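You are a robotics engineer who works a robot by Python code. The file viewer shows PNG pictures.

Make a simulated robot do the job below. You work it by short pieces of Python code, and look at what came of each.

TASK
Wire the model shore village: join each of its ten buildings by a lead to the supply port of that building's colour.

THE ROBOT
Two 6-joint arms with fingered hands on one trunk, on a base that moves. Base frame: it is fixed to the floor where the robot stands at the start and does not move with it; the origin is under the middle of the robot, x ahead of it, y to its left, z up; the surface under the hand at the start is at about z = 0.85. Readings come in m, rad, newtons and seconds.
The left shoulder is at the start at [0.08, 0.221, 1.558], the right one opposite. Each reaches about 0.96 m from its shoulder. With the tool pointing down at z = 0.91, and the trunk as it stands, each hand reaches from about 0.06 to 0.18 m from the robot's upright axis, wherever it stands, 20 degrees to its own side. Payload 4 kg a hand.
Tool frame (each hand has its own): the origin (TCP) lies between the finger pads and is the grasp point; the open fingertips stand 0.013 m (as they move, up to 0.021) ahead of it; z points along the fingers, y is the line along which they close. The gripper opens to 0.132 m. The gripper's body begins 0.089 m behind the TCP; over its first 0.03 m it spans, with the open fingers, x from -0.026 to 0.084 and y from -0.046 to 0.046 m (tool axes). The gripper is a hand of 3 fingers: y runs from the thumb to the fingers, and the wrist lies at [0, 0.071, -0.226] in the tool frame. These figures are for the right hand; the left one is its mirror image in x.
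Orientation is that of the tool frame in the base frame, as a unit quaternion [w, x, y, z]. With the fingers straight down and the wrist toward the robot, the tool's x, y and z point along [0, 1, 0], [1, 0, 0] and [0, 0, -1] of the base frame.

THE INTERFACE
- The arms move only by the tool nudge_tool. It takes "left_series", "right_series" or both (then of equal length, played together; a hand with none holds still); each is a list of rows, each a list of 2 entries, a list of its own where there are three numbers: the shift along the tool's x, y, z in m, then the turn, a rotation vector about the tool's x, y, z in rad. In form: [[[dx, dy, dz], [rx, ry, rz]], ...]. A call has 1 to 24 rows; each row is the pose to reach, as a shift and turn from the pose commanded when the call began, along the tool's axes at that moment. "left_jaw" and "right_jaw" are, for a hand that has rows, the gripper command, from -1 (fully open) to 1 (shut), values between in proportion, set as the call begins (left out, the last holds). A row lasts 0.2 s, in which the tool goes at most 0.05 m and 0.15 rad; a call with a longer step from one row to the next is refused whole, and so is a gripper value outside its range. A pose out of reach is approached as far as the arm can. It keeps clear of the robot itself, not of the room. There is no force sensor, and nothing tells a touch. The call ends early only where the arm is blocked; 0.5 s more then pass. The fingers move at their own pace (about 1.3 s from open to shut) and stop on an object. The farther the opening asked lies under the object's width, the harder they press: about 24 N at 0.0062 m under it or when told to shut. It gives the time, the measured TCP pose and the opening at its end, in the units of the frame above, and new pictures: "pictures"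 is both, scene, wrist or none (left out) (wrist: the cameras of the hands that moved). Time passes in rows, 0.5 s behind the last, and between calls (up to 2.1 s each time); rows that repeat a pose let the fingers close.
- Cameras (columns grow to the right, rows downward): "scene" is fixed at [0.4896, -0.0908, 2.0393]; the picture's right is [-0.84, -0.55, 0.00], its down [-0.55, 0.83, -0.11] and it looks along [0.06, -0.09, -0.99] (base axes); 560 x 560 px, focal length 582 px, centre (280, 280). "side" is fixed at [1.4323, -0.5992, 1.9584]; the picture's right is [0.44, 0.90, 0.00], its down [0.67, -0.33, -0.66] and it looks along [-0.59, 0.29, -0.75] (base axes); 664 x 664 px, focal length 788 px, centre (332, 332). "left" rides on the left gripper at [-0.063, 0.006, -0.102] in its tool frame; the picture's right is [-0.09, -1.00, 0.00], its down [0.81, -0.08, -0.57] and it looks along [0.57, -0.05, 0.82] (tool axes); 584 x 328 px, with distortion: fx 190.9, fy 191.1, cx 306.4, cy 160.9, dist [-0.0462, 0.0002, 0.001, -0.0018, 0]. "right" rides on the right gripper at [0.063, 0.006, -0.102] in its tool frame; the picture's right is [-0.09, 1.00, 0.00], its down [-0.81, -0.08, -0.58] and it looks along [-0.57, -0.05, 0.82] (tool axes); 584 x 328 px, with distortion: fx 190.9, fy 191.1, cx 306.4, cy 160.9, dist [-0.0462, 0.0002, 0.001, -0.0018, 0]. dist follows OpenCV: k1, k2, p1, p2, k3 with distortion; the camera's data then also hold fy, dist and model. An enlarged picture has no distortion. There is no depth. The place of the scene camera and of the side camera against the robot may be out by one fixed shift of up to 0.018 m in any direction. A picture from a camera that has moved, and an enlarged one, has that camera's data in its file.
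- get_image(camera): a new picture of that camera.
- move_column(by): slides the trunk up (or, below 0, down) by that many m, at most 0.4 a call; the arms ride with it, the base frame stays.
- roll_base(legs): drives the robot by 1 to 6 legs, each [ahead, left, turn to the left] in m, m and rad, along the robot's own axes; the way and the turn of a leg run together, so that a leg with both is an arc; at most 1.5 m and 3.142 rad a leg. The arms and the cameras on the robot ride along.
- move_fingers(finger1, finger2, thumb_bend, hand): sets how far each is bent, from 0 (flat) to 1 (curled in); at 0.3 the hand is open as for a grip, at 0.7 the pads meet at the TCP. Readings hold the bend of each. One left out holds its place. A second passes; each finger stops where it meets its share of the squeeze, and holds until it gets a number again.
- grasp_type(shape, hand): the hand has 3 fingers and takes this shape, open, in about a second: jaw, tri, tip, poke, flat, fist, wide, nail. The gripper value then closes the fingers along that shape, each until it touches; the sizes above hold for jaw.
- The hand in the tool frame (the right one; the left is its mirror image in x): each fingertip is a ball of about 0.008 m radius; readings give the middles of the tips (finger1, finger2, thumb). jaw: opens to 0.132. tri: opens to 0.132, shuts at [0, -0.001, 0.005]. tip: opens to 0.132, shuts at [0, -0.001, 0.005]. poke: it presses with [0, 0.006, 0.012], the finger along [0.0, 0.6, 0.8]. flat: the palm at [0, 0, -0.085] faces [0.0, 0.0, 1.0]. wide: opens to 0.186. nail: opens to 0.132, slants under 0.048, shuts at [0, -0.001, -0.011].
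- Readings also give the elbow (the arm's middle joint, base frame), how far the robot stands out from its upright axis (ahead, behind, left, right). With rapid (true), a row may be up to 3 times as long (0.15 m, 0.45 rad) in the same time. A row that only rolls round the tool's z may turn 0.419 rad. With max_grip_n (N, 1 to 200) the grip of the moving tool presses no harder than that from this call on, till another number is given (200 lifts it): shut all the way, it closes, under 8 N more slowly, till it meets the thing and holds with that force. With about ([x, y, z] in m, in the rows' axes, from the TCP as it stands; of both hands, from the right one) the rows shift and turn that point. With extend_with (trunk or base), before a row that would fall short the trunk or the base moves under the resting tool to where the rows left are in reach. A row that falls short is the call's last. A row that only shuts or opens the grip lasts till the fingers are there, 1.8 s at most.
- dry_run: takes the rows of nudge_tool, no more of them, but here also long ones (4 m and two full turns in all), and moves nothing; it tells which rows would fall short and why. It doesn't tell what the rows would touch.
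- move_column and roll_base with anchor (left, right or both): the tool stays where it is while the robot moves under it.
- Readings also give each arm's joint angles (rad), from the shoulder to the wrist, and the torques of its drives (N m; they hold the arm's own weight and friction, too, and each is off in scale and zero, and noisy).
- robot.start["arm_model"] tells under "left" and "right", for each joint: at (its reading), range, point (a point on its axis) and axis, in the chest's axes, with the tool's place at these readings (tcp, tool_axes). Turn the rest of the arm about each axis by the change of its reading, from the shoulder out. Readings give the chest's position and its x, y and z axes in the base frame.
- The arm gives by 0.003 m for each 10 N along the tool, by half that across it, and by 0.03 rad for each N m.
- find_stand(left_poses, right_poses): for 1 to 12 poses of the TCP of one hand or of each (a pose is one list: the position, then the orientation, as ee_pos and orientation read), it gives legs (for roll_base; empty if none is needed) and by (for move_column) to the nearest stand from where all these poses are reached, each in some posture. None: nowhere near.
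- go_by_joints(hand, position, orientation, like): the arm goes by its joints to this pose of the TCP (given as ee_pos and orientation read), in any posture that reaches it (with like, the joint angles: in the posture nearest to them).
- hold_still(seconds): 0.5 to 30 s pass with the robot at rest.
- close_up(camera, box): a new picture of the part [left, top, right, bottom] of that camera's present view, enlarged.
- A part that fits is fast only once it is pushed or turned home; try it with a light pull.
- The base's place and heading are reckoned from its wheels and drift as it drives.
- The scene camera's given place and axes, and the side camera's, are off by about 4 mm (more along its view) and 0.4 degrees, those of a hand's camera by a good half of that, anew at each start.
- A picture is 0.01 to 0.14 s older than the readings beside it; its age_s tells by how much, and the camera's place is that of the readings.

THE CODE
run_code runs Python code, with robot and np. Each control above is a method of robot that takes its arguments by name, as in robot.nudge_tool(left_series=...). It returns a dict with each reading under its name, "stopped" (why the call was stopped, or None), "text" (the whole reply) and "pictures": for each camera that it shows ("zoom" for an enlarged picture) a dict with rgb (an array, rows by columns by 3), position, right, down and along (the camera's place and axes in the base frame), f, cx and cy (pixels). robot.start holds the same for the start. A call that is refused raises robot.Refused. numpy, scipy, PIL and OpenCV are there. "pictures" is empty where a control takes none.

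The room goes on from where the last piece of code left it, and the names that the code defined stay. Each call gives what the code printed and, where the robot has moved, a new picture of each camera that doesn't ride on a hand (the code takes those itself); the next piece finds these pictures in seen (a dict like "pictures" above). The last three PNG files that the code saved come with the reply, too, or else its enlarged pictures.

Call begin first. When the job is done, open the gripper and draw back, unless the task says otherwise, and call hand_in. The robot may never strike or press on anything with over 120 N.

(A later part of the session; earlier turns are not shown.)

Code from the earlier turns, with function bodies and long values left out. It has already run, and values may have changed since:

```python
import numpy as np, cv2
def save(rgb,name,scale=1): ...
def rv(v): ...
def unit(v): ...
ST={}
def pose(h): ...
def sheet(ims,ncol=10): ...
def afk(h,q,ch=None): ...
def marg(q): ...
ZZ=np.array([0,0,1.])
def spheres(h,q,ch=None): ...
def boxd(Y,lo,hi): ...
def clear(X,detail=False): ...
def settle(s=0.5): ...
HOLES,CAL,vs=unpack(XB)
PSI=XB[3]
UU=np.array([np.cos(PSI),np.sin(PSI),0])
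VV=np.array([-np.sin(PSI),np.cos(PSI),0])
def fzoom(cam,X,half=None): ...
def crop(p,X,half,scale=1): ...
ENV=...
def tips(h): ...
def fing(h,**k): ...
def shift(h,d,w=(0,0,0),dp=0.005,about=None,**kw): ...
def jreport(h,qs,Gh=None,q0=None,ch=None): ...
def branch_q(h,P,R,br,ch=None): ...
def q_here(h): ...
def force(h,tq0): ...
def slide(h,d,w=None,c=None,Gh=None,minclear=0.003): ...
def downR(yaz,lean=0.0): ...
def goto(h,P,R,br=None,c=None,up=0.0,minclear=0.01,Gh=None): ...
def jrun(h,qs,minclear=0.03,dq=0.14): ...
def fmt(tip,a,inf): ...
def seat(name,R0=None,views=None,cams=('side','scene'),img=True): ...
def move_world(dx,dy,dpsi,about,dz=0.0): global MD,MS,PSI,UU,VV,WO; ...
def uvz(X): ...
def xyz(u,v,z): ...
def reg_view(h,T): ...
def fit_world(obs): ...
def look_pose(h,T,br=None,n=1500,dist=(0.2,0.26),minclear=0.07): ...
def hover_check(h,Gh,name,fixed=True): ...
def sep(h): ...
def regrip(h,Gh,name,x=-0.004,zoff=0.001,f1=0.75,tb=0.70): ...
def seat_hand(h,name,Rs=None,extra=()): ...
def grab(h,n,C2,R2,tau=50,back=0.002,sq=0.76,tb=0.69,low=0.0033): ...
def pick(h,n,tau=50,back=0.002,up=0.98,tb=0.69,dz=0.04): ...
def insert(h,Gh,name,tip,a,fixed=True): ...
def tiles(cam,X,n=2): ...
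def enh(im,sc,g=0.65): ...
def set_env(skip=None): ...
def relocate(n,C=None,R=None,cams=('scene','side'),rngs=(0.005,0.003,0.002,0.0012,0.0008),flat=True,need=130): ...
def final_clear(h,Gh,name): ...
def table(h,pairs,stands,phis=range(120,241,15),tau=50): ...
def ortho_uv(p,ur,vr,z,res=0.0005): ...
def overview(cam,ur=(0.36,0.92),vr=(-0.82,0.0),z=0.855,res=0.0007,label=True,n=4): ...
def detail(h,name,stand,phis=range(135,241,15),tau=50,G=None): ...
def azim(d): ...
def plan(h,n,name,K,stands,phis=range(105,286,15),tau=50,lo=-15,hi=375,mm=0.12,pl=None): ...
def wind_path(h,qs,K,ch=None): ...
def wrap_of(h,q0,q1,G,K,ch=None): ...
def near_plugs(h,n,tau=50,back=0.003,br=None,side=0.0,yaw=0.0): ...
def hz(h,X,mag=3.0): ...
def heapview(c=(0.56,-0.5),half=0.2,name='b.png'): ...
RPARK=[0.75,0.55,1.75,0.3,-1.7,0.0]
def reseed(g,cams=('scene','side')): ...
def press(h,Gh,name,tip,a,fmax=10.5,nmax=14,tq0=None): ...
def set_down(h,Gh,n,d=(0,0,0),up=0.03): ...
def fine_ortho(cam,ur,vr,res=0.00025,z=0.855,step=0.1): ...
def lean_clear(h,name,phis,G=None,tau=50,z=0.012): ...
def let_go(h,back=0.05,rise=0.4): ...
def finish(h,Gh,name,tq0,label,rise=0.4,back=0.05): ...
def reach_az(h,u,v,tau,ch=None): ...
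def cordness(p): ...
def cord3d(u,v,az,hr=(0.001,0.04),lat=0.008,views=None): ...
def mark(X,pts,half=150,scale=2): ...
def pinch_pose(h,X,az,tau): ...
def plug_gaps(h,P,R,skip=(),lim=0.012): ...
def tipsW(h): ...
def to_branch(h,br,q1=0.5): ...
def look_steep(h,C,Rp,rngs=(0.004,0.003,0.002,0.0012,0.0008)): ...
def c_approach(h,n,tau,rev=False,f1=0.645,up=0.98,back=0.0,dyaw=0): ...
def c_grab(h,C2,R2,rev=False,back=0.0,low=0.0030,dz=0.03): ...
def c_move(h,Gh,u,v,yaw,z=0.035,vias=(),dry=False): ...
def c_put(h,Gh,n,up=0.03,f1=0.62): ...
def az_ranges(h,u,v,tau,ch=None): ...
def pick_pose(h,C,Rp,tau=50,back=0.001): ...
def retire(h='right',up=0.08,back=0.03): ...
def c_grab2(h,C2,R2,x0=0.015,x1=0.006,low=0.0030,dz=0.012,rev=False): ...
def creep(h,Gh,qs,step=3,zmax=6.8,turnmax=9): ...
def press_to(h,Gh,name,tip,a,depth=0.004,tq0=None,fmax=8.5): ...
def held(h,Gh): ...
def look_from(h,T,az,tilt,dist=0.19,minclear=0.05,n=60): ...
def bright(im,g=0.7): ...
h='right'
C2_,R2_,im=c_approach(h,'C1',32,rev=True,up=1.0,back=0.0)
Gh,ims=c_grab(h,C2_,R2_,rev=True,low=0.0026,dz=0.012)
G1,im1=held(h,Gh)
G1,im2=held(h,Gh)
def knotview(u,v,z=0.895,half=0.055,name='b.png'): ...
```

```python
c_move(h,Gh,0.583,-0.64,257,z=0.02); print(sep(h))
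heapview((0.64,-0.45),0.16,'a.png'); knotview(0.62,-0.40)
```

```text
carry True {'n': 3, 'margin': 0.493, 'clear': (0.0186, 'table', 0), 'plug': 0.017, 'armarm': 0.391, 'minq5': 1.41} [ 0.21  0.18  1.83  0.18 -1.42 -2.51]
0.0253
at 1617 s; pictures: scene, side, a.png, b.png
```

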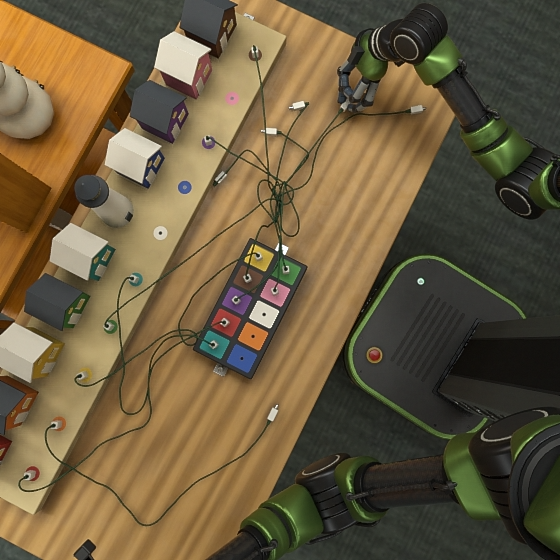

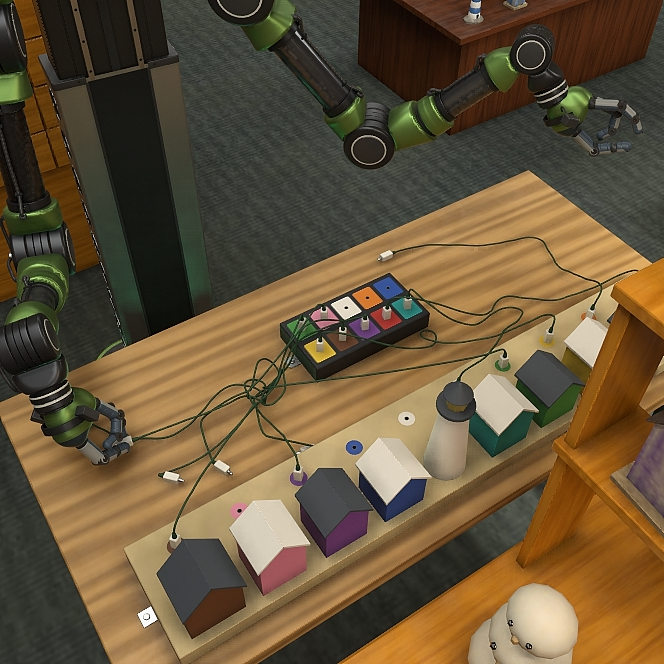

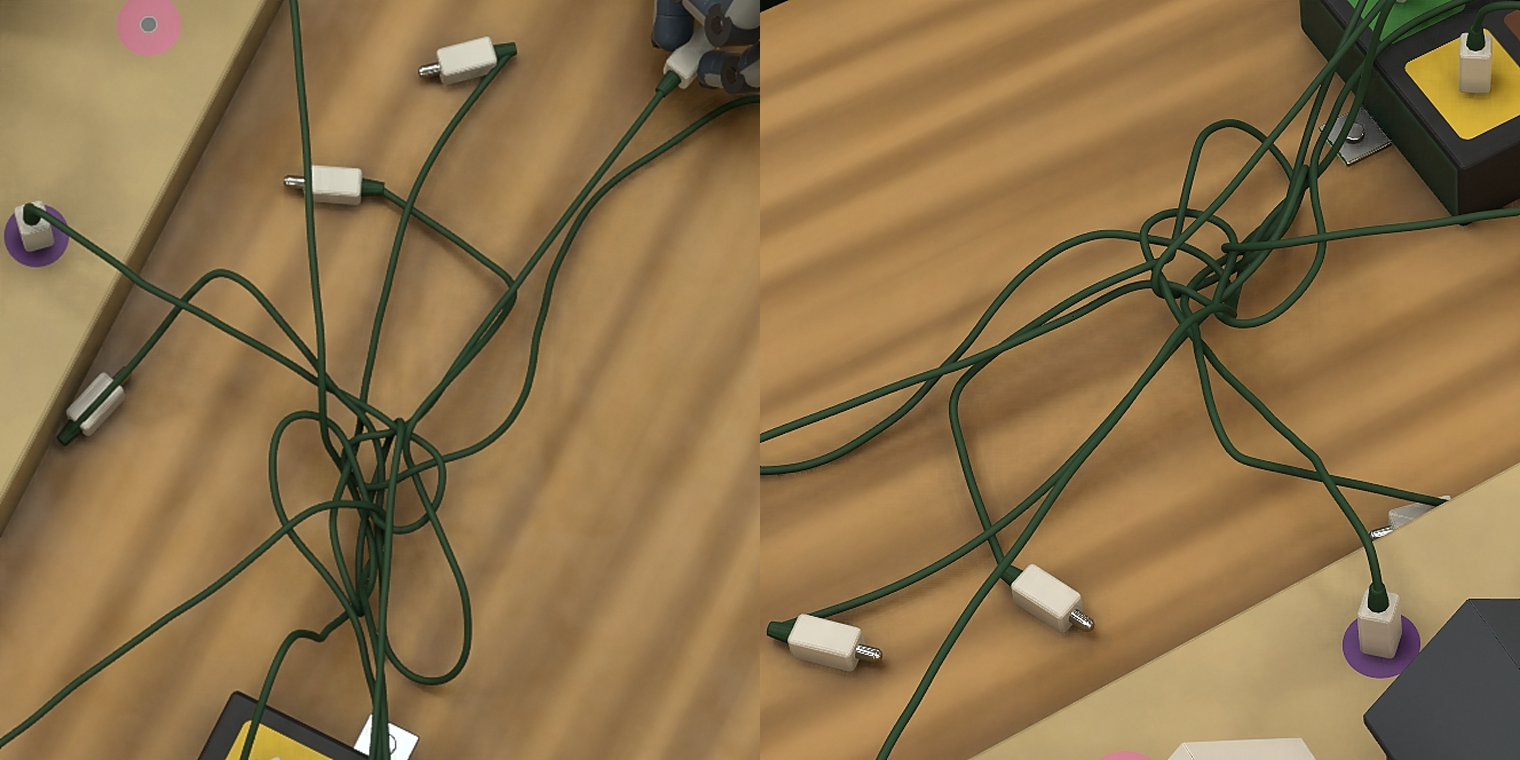

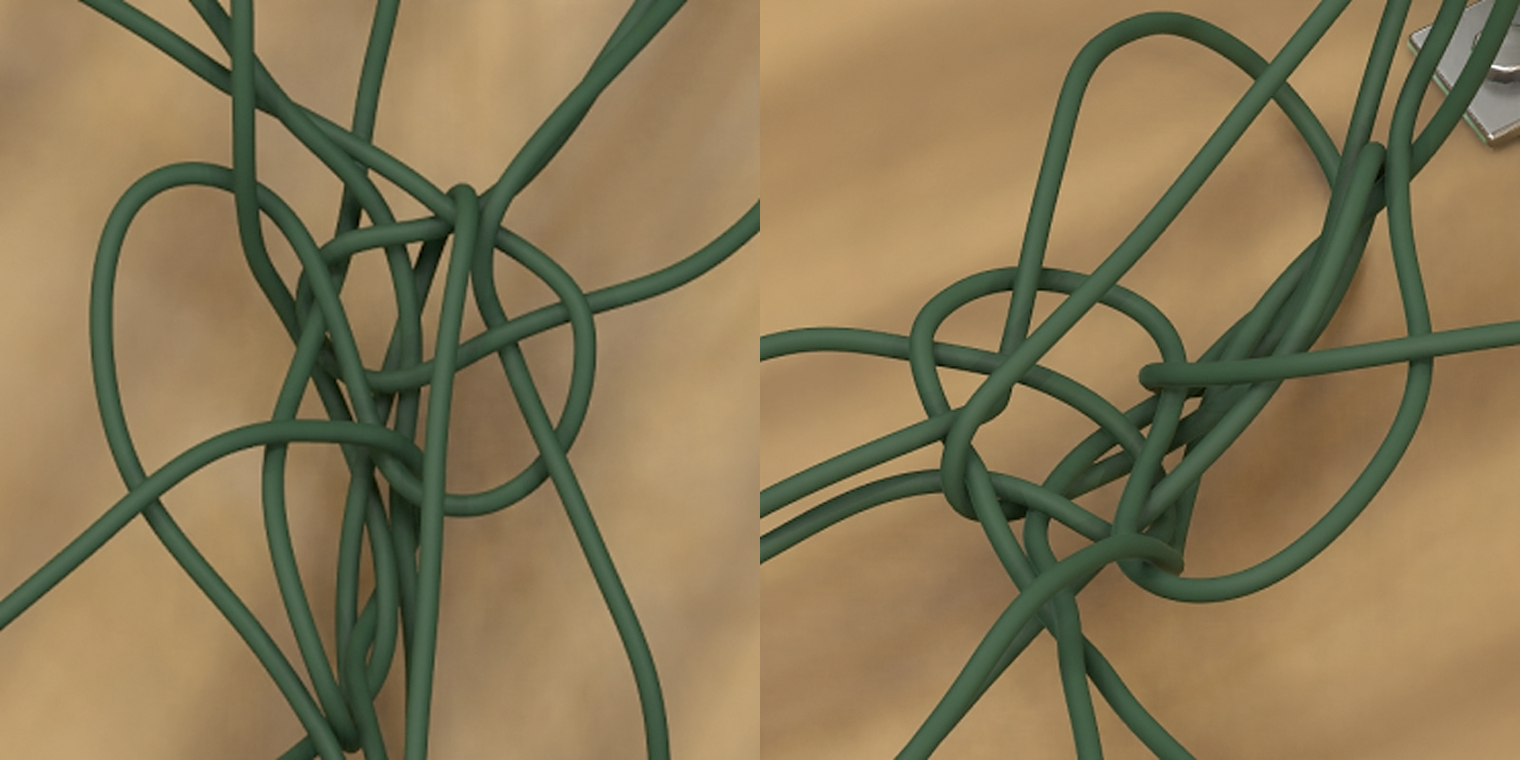

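```python
c_move(h,Gh,0.592,-0.612,257,z=0.012); print(sep(h))
im=c_put(h,Gh,'C1',up=0.03); save(im,'b.png')
slide(h,np.array([0,0,0.11])); settle()
q=np.array([1.05,0.55,1.75,0.3,-1.7,0.0]); rep=jreport(h,[q],q0=q_here(h)); print(rep['clear'],min(t[2] for t in rep['track']),np.round(uvz(afk(h,q)[0]),2),RPARK)
jrun(h,[q]); settle(); RPARKA=q
save(fine_ortho('scene',(0.42,0.80),(-0.72,-0.24),res=0.00036),'a.png')
```

```text
carry True {'n': 3, 'margin': 0.509, 'clear': (0.0107, 'table', 0), 'plug': 0.0091, 'armarm': 0.391, 'minq5': 1.38} [ 0.14  0.17  1.81  0.15 -1.38 -2.45]
0.0253
  put C1 [ 0.5924 -0.6112  0.8593] -108.1 {0: (133, 155)}
(0.134, 'table', np.int64(18)) 1.005 [ 0.44 -1.19  1.13] [0.75, 0.55, 1.75, 0.3, -1.7, 0.0]
at 1634 s; pictures: scene, side, b.png, a.png
```

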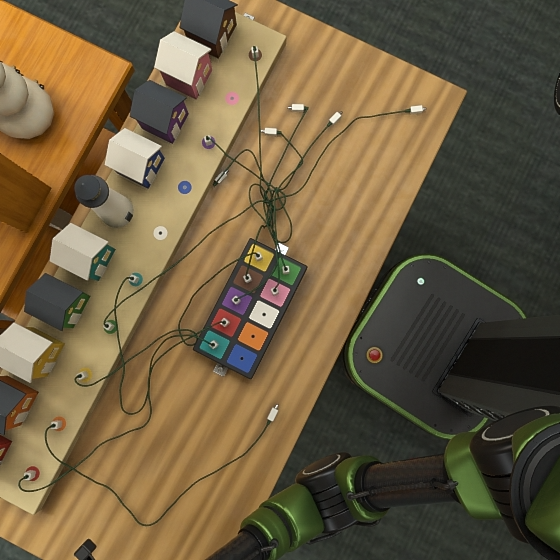

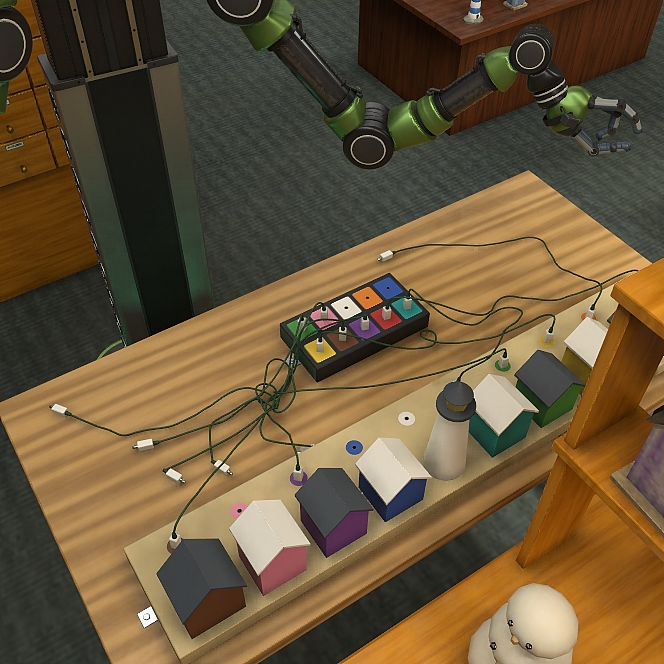

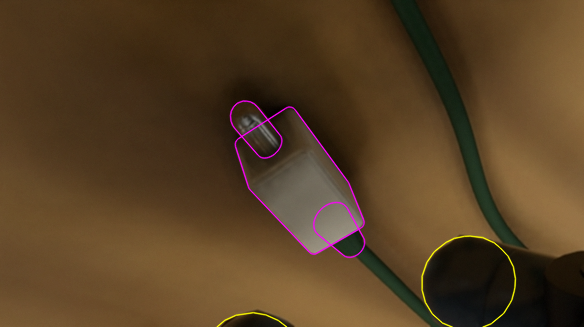

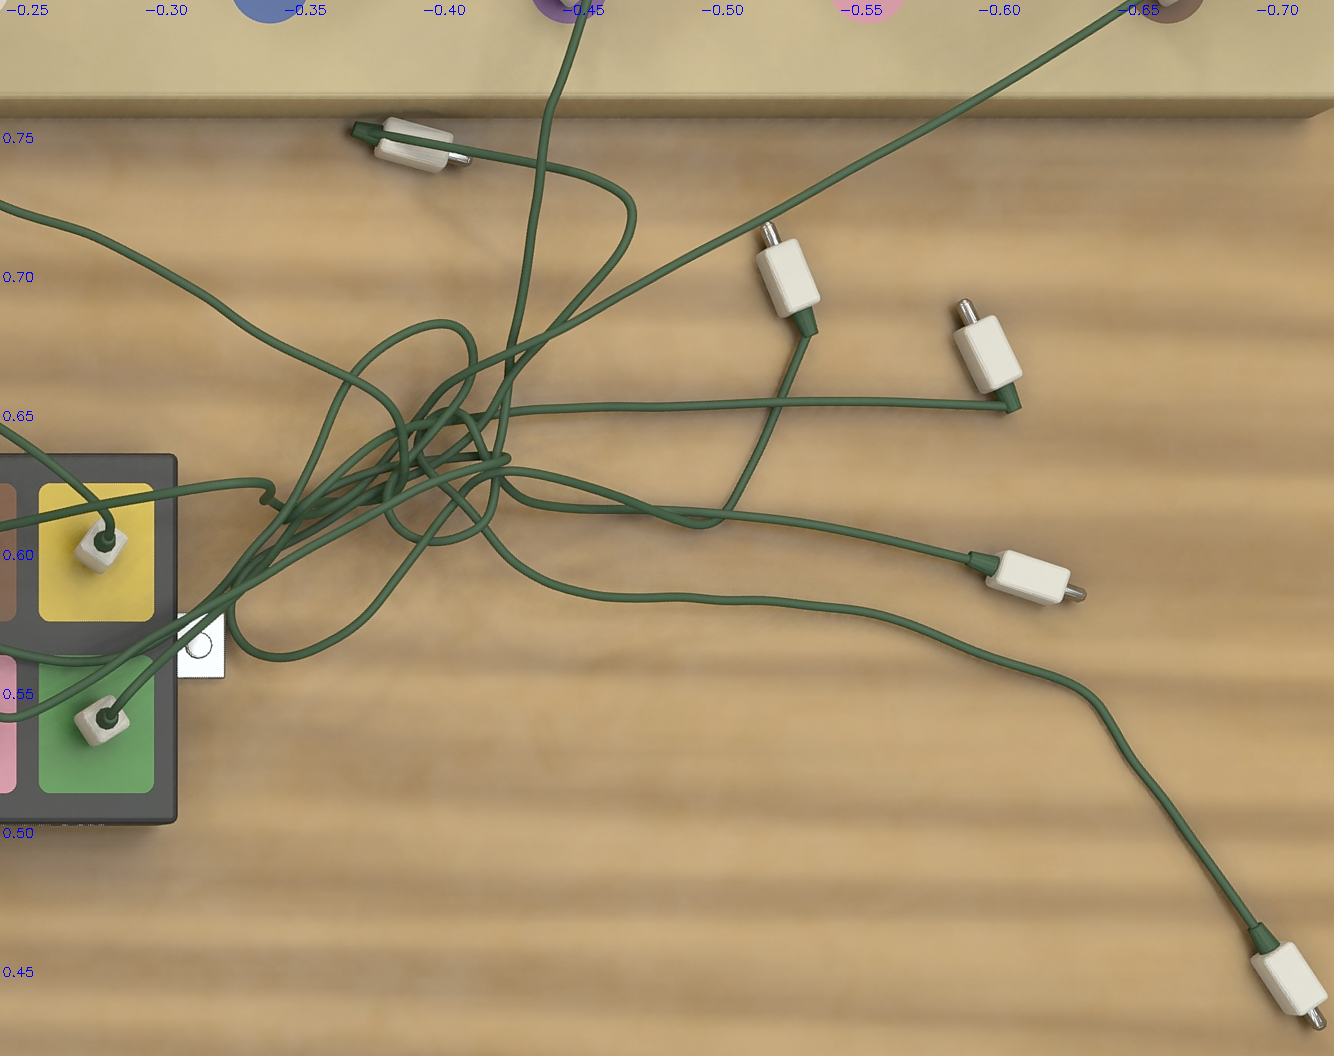

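```python
save(reseed({'C1':(0.592,-0.611,252),'A1':(0.70,-0.524,21),'B1':(0.672,-0.596,25),'C2':(0.448,-0.705,213),'A2':(0.748,-0.386,-104)}),'a.png')
CP={}
for nm,(u,v,az,hr) in dict(a1=(0.745,-0.412,80,(0.005,0.05)),a2=(0.738,-0.447,78,(0.005,0.06)),a3=(0.70,-0.455,135,(0.005,0.07)),p1=(0.72,-0.432,175,(0.01,0.08)),p2=(0.76,-0.437,170,(0.02,0.08)),p3=(0.69,-0.427,175,(0.01,0.08)),arc=(0.680,-0.382,120,(0.01,0.08)),F=(0.678,-0.335,62,(0.01,0.08)),F2=(0.71,-0.283,62,(0.005,0.08)),br=(0.705,-0.487,120,(0.02,0.08))).items():
    X,s=cord3d(u,v,az,hr=hr,lat=0.005); CP[nm]=X; print(nm,np.round(uvz(X),3),round(s,2))
save(mark(xyz(0.72,-0.41,0.88),list(CP.values()),half=190,scale=2),'b.png')
print(ENV['board'])
```

```text
C1 uvz [ 0.592  -0.6091  0.8569] yaw(uv) -108.4 pitch,roll [-0.1 -1.5] {0: (180, 204), 1: (145, 210)}
A1 uvz [ 0.6995 -0.5228  0.8569] yaw(uv) 22.1 pitch,roll [-0.4  0.6] {0: (155, 206), 1: (153, 185)}
B1 uvz [ 0.6721 -0.5947  0.8569] yaw(uv) 25.5 pitch,roll [-0.4  0.1] {0: (157, 205), 1: (169, 195)}
C2 uvz [ 0.448  -0.7031  0.8568] yaw(uv) -146.5 pitch,roll [ 0.5 -0.7] {0: (172, 210), 1: (173, 195)}
A2 uvz [ 0.7474 -0.3883  0.8572] yaw(uv) -105.2 pitch,roll [-0.9 -2.1] {0: (152, 199), 1: (42, 71)}
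a1 [ 0.74  -0.406  0.88 ] 0.36
a2 [ 0.729 -0.436  0.897] 0.36
a3 [ 0.69  -0.441  0.907] 0.51
p1 [ 0.71  -0.419  0.907] 0.43
p2 [ 0.744 -0.42   0.924] 0.56
p3 [ 0.679 -0.412  0.917] 0.69
arc [ 0.672 -0.375  0.894] 0.49
F [ 0.672 -0.328  0.896] 0.44
F2 [ 0.702 -0.278  0.899] 0.44
br [ 0.697 -0.471  0.906] 0.47
([0.758, -0.713, 0.8], [0.98, 0.363, 0.885])
at 1634 s; pictures: a.png, b.png
```

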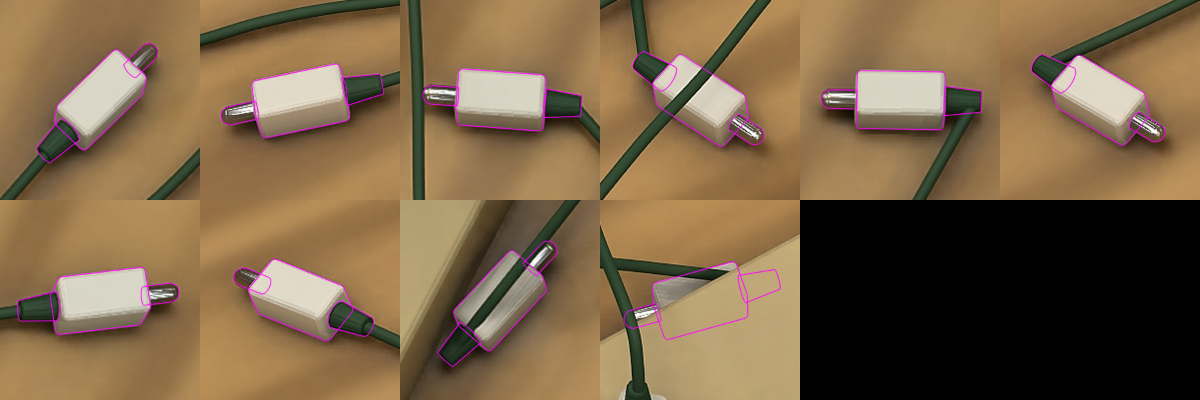

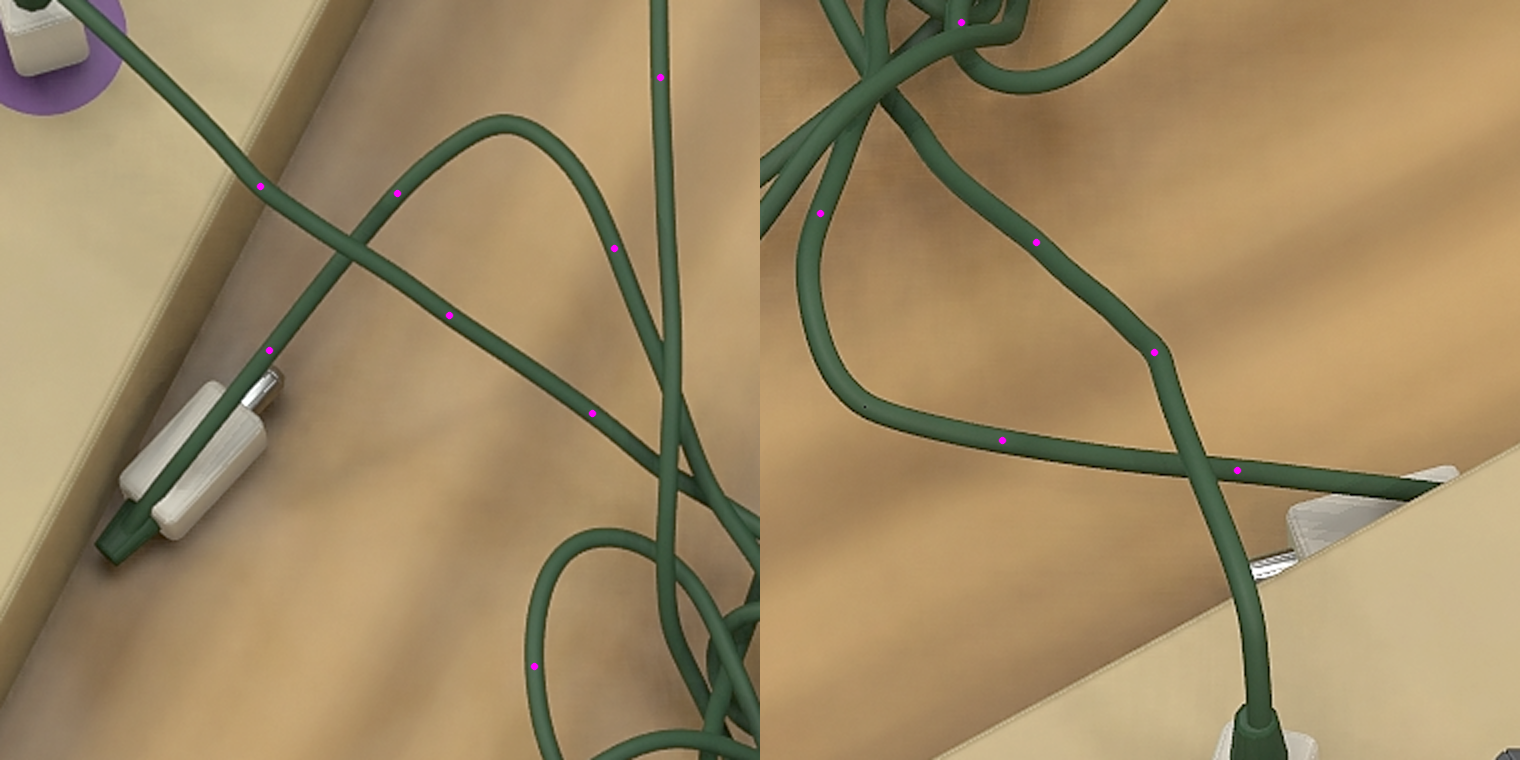

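```python
h='left'
fing(h,thumb_bend=0.4); fing(h,finger1=1.0,finger2=1.0); fing(h,finger1=1.0,finger2=1.0); fing(h,thumb_bend=0.5); print(tips(h),ST[h+'_bend'])
tt=tips(h)[2]
def thumb_model(h):
    t=tips(h)[2]; base=np.array([0,-0.03,-0.09]); 
    a=np.arctan2(-(t[1]-base[1]),t[2]-base[2])-np.arctan2(-(-0.016+0.03),0.004+0.09)
    kn=base+rv([a*0.72,0,0])@(np.array([0,-0.046,-0.036])-base); mid=t+(kn-t)*0.42
    S=[[*t,0.008],[*mid,0.010],[*kn,0.014],[*(kn*0.55+base*0.45),0.014],[*base,0.016]]
    for x in(0.012,-0.012): S+=[[x,-0.005,-0.028,0.012],[x,0.028,-0.035,0.015],[x,0.028,-0.062,0.014]]
    return np.array(S)
TM=thumb_model(h); print(np.round(TM[:5],3))
X=xyz(0.7497,-0.413,0.862); cords=np.array([CP[k] for k in('p1','p2','p3','arc','F','F2','br')]+[CP['p1']*.5+CP['p2']*.5,CP['p2']*.6+0.4*(HOLES['s_purple']+[0,0,0.04])])
out=[]
for az in range(-30,91,15):
  for la in range(90,200,15):
    for lt in(0,10,20,30):
        if lt==0 and la!=90: continue
        d=np.array([np.cos(np.radians(la)+PSI),np.sin(np.radians(la)+PSI),0]); R=rv(np.cross(ZZ,d)*np.radians(lt))@downR(np.radians(az)+PSI); P=X-R@tt
        q=branch_q(h,P,R,'A')
        if q is None or marg(q)<0.15 or abs(q[4])<0.4: continue
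        S=np.c_[P+TM[:,:3]@R.T,TM[:,3]]; cb=(boxd(uvz(S[1:,:3]),*ENV['board'])-S[1:,3]).min(); cc=(np.linalg.norm(S[:,None,:3]-cords[None],axis=2).min(1)-S[:,3]).min()
        ca=clear(spheres(h,q))[13:].min(); out.append((min(cb,0.004)+min(cc,0.008)+min(ca,0.03)*0.2,az,la,lt,round(cb,4),round(cc,4),round(ca,3),round(marg(q),2)))
for o in sorted(out,reverse=True)[:10]: print(o[1:])
```

```text
[[-0.0122 -0.0202 -0.0436]
 [ 0.0123 -0.0222 -0.0433]
 [ 0.     -0.0422  0.0042]] [1.0, 1.0, 0.5]
[[ 0.    -0.042  0.004  0.008]
 [ 0.    -0.048 -0.014  0.01 ]
 [ 0.    -0.056 -0.04   0.014]
 [ 0.    -0.045 -0.063  0.014]
 [ 0.    -0.03  -0.09   0.016]]
(0, 150, 30, np.float64(0.006), np.float64(0.008), np.float64(0.059), 0.19)
(-30, 150, 30, np.float64(0.0108), np.float64(0.0063), np.float64(0.057), 0.16)
(-30, 165, 30, np.float64(0.0094), np.float64(0.0058), np.float64(0.058), 0.16)
(0, 135, 30, np.float64(0.0018), np.float64(0.0121), np.float64(0.03), 0.2)
(-15, 135, 30, np.float64(0.006), np.float64(0.0054), np.float64(0.052), 0.18)
(0, 165, 30, np.float64(0.0093), np.float64(0.0044), np.float64(0.059), 0.18)
(-15, 165, 30, np.float64(0.0115), np.float64(0.0044), np.float64(0.057), 0.16)
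(-30, 135, 30, np.float64(0.0093), np.float64(0.0037), np.float64(0.055), 0.17)
(-15, 150, 30, np.float64(0.0093), np.float64(0.0034), np.float64(0.057), 0.17)
(15, 150, 30, np.float64(0.0018), np.float64(0.005), np.float64(0.049), 0.23)
at 1639 s; pictures: scene, side
```

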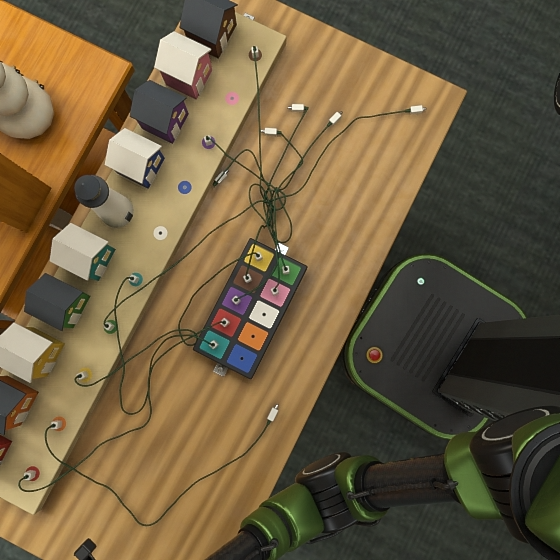

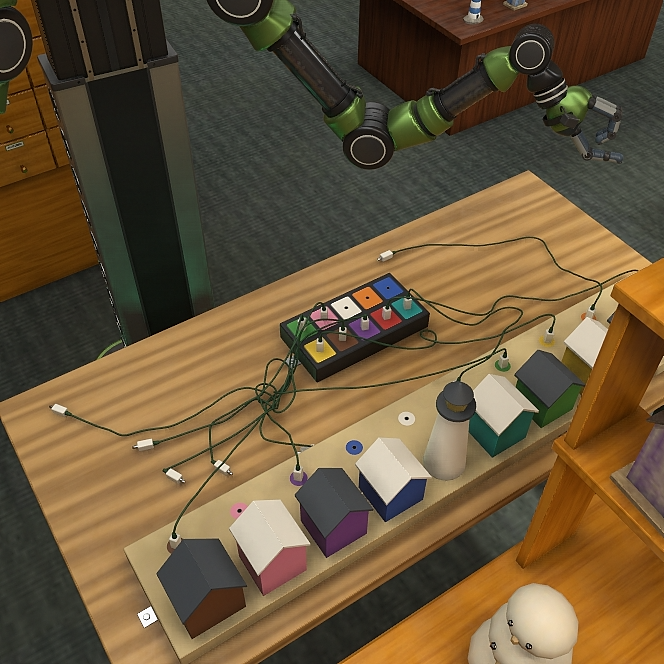

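```python
X=xyz(0.7497,-0.412,0.863); out=[]
for az in range(-15,76,15):
  for la in range(90,215,15):
    for lt in(10,15,20,25):
        d=np.array([np.cos(np.radians(la)+PSI),np.sin(np.radians(la)+PSI),0]); R=rv(np.cross(ZZ,d)*np.radians(lt))@downR(np.radians(az)+PSI); P=X-R@tt
        q=branch_q(h,P,R,'A')
        if q is None or marg(q)<0.1 or abs(q[4])<0.4: continue
        S=np.c_[P+TM[:,:3]@R.T,TM[:,3]]; cb=(boxd(uvz(S[1:,:3]),*ENV['board'])-S[1:,3]).min(); D=(np.linalg.norm(S[:,None,:3]-cords[None],axis=2).min(1)-S[:,3])
        sh=unit(S[2,:3]-S[0,:3]); ca=clear(spheres(h,q))[13:].min()
        if cb>0.001 and -sh@UU<0.56: out.append((D.min(),az,la,lt,float(round(cb,4)),float(round(D.min(),4)),int(D.argmin()),float(round(ca,3)),round(marg(q),2),np.round(np.degrees(np.arcsin([sh@UU,sh@VV]))).tolist()))
for o in sorted(out,reverse=True)[:10]: print(o[1:])
```

```text
(60, 165, 25, 0.0013, -0.0001, 2, 0.049, 0.46, [-32.0, -9.0])
(75, 180, 15, 0.0026, -0.0004, 3, 0.032, 0.5, [-19.0, -17.0])
(60, 180, 15, 0.0022, -0.0008, 2, 0.028, 0.38, [-23.0, -15.0])
(45, 195, 15, 0.0039, -0.0014, 3, 0.027, 0.28, [-26.0, -16.0])
(45, 180, 15, 0.0017, -0.0014, 2, 0.029, 0.3, [-27.0, -12.0])
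(60, 195, 15, 0.0043, -0.0017, 3, 0.026, 0.38, [-23.0, -19.0])
(60, 165, 20, 0.001, -0.0019, 2, 0.037, 0.42, [-28.0, -10.0])
(75, 210, 20, 0.0051, -0.0022, 3, 0.038, 0.49, [-20.0, -27.0])
(75, 195, 15, 0.0044, -0.0022, 3, 0.031, 0.49, [-18.0, -21.0])
(75, 210, 25, 0.0063, -0.0024, 3, 0.048, 0.52, [-24.0, -29.0])
at 1639 s; pictures: none, as the robot has not moved
```

```python
def poly(pts,n=6): return np.array([a+(b-a)*t for a,b in zip(pts,pts[1:]) for t in np.linspace(0,1,n)])
cords=np.vstack([poly([CP['p3'],CP['p1'],CP['p2'],HOLES['s_purple']+[0,0,0.04]]),poly([CP['F'],CP['F2']]),[CP['arc']]])
def thumbR(az,la,lt):
    d=np.array([np.cos(np.radians(la)+PSI),np.sin(np.radians(la)+PSI),0]); return rv(np.cross(ZZ,d)*np.radians(lt))@downR(np.radians(az)+PSI)
out=[]
for az in range(0,91,15):
  for la in range(120,215,15):
    for lt in(10,15,20,25):
        R=thumbR(az,la,lt); r=[]
        for X in(xyz(0.7497,-0.386,0.863),xyz(0.725,-0.383,0.863)):
            P=X-R@tt; q=branch_q(h,P,R,'A')
            if q is None or marg(q)<0.15 or abs(q[4])<0.4: break
            S=np.c_[P+TM[:,:3]@R.T,TM[:,3]]; r.append(((boxd(uvz(S[1:,:3]),*ENV['board'])-S[1:,3]).min(),(np.linalg.norm(S[:,None,:3]-cords[None],axis=2).min(1)-S[:,3]).min(),clear(spheres(h,q))[13:].min(),marg(q)))
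        if len(r)<2: continue
        r=np.min(r,0); sh=unit(S[2,:3]-S[0,:3])
        if r[0]>0.0015 and -sh@UU<0.5: out.append((r[1],az,la,lt,np.round(r,4).tolist(),np.round(np.degrees(np.arcsin([sh@UU,sh@VV]))).tolist()))
out.sort(reverse=True)
for o in out[:6]: print(o[1:])
_,az,la,lt=out[0][:4]; Rt=thumbR(az,la,lt)
goto(h,xyz(0.7497,-0.386,0.93)-Rt@tt,Rt,c=tt,up=1.03,minclear=0.004); settle()
P,R=pose(h); S=np.c_[P+TM[:,:3]@R.T,TM[:,3]]; print(np.round(uvz(S[0,:3]),4))
save(mark(S[0,:3],list(S),half=200,scale=2),'a.png'); save(bright(robot.get_image(camera=h)['pictures'][h]['rgb']),'b.png')
```

```text
(45, 180, 15, [0.0017, 0.0112, 0.0266, 0.1907], [-27.0, -12.0])
(60, 180, 20, [0.004, 0.0092, 0.0392, 0.3338], [-28.0, -15.0])
(60, 180, 15, [0.0022, 0.009, 0.0276, 0.2948], [-23.0, -15.0])
(45, 195, 15, [0.0039, 0.0085, 0.0272, 0.1832], [-26.0, -16.0])
(75, 180, 15, [0.0026, 0.0082, 0.0321, 0.4242], [-19.0, -17.0])
(75, 180, 25, [0.0044, 0.0081, 0.0554, 0.5319], [-28.0, -17.0])
[ 0.7509 -0.3894  0.9314]
at 1649 s; pictures: scene, side, a.png, b.png
```

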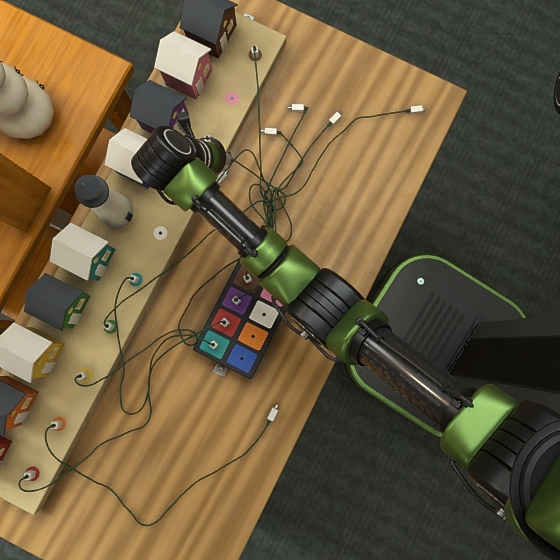

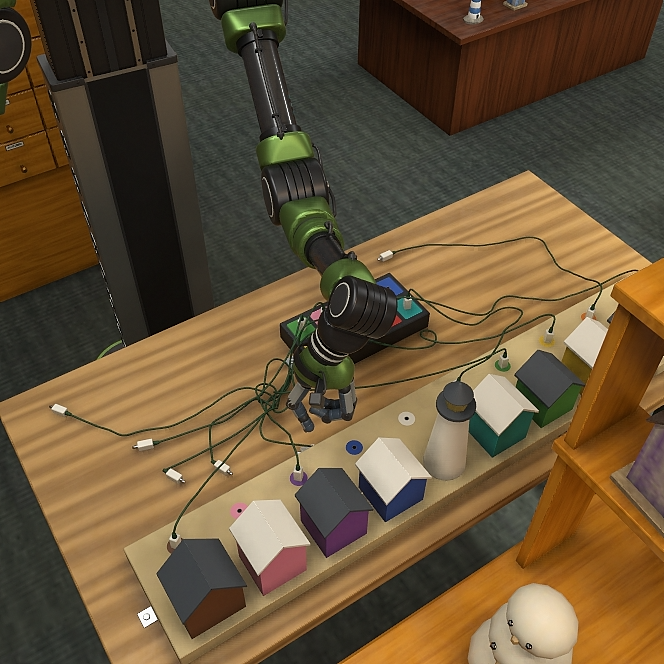

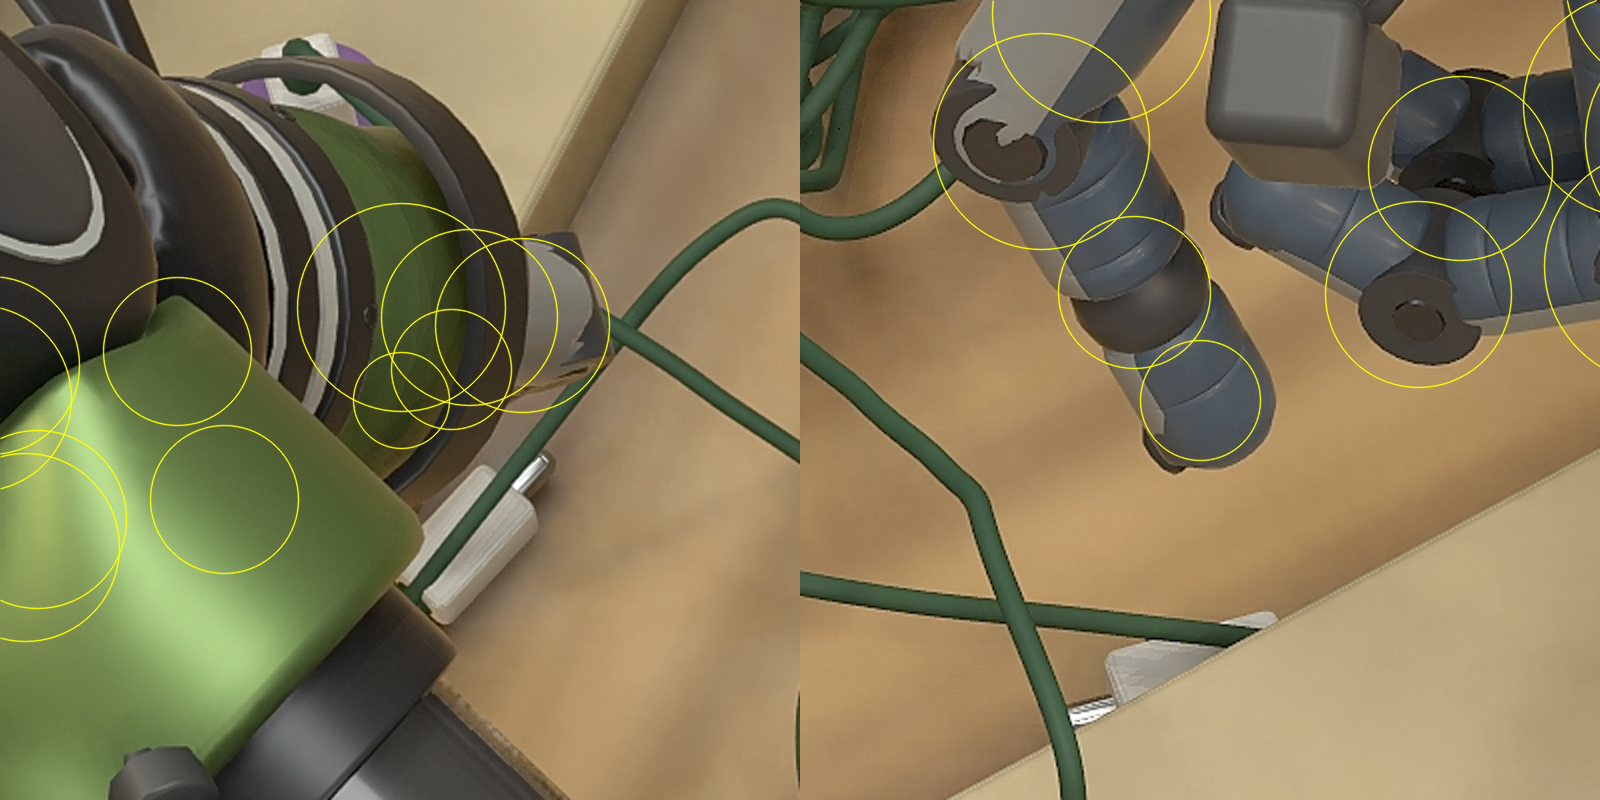

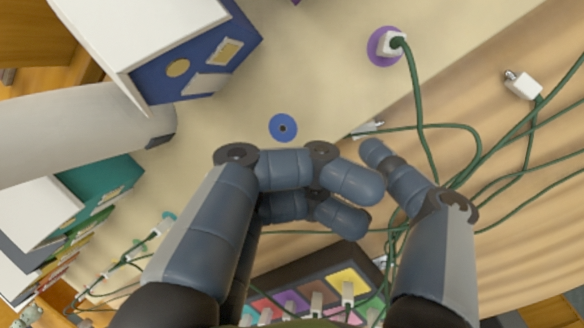

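```python
def tip_to(h,u,v,z,dp=0.004):
    d=xyz(u,v,z)-tipsW(h)[2]; shift(h,d,dp=dp); settle(); return np.round(uvz(tipsW(h)[2]),4)
print(tip_to(h,0.7485,-0.390,0.900,0.008)); print(tip_to(h,0.7485,-0.390,0.894)); tq=ST[h+'_joint torques']
for z_ in(0.886,0.879,0.8745):
    print(tip_to(h,0.7485,-0.390,z_),np.round(force(h,tq),1))
    if np.abs(force(h,tq)).max()>4: break
def thumbview(name='a.png'):
    X=tipsW(h)[2]; z=hz(h,X,4); s=crop(fzoom('side',X),X,163,1); save(bright(np.hstack([z['rgb'][:326],s['rgb'][:326]])),name)
thumbview()
```

```text
[ 0.7487 -0.3874  0.9002]
[ 0.7495 -0.3917  0.8952]
[ 0.748  -0.3882  0.8832] [ 0.1  0.  -0.4]
[ 0.7481 -0.3906  0.88  ] [ 0.1 -0.  -0.6]
[ 0.7487 -0.3912  0.8756] [-0.   0.1  0.9]
at 1657 s; pictures: scene, side, a.png
```

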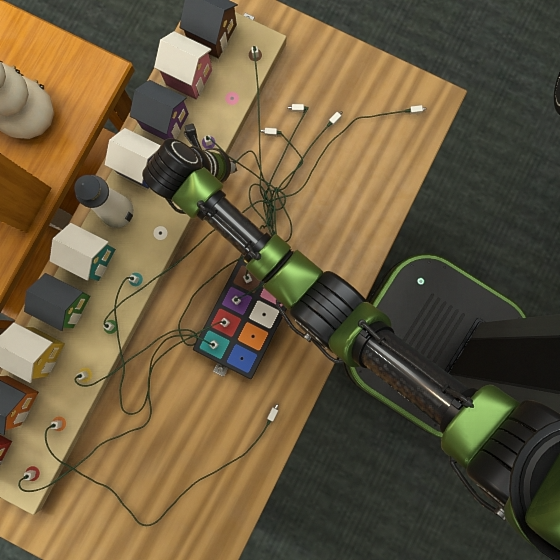

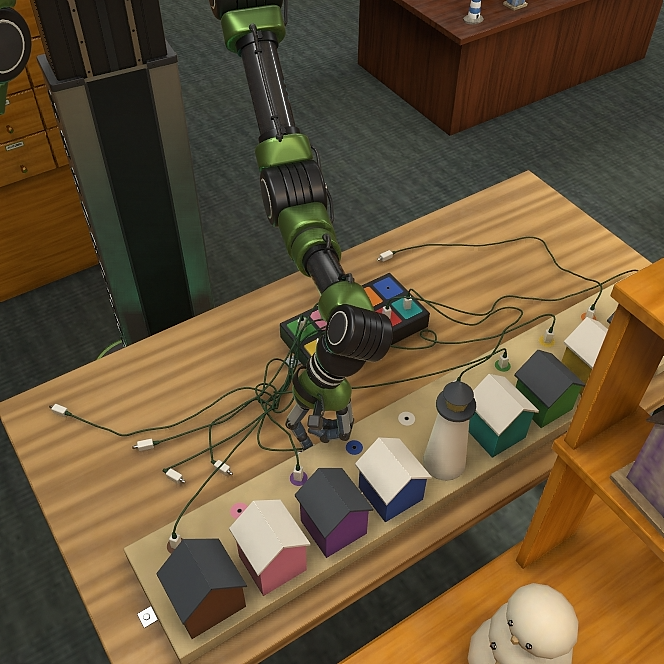

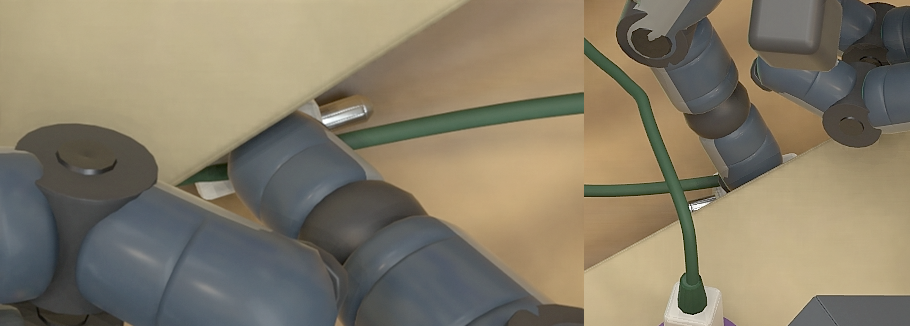

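```python
shift(h,[0,0,-0.002]); settle(); print(np.round(uvz(tipsW(h)[2]),4),np.round(force(h,tq),1))
shift(h,-0.015*UU+0.002*VV,dp=0.003); settle(); print(np.round(uvz(tipsW(h)[2]),4),np.round(force(h,tq),1))
thumbview()
```

```text
[ 0.7479 -0.3908  0.8745] [-0.7 -0.3  2.1]
[ 0.7345 -0.3877  0.8722] [-0.1  0.2  0.7]
at 1660 s; pictures: scene, side, a.png
```

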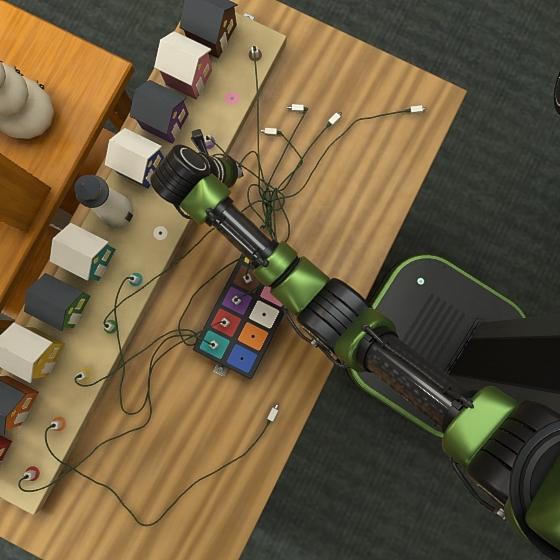

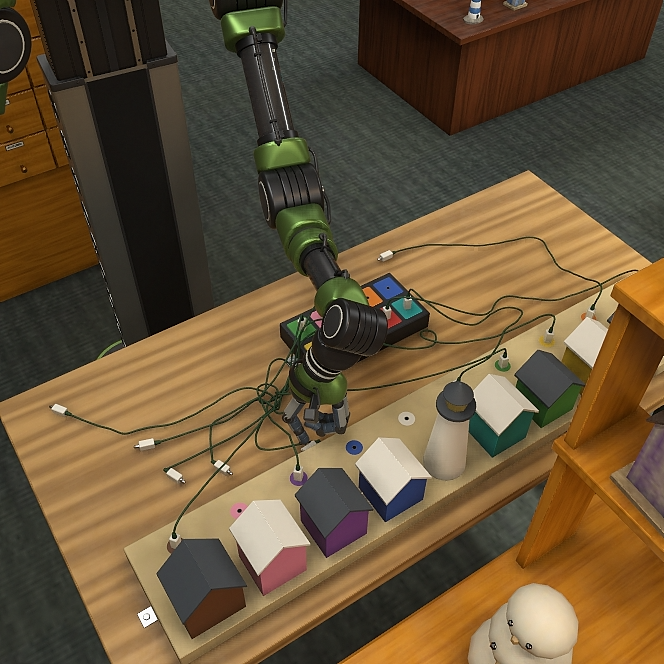

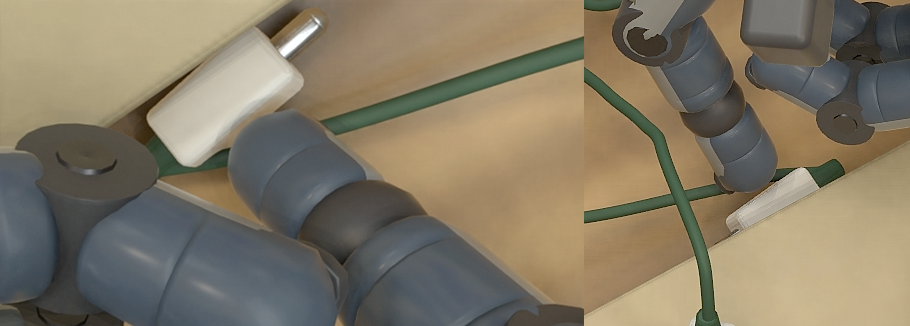

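```python
shift(h,-0.006*UU+[0,0,-0.005],dp=0.003); settle(); print(np.round(uvz(tipsW(h)[2]),4),np.round(force(h,tq),1))
shift(h,-0.005*UU+[0,0,-0.003],dp=0.003); settle(); print(np.round(uvz(tipsW(h)[2]),4),np.round(force(h,tq),1))
shift(h,-0.012*UU+0.006*VV,dp=0.003); settle(); print(np.round(uvz(tipsW(h)[2]),4),np.round(force(h,tq),1))
thumbview(); heapview((0.72,-0.39),0.08)
```

```text
[ 0.728  -0.3889  0.8675] [-0.3  0.2  1.4]
[ 0.7231 -0.3897  0.8635] [-0.1  0.1  1. ]
[ 0.7112 -0.3823  0.8643] [-0.1  0.5  1.8]
at 1665 s; pictures: scene, side, a.png, b.png
```

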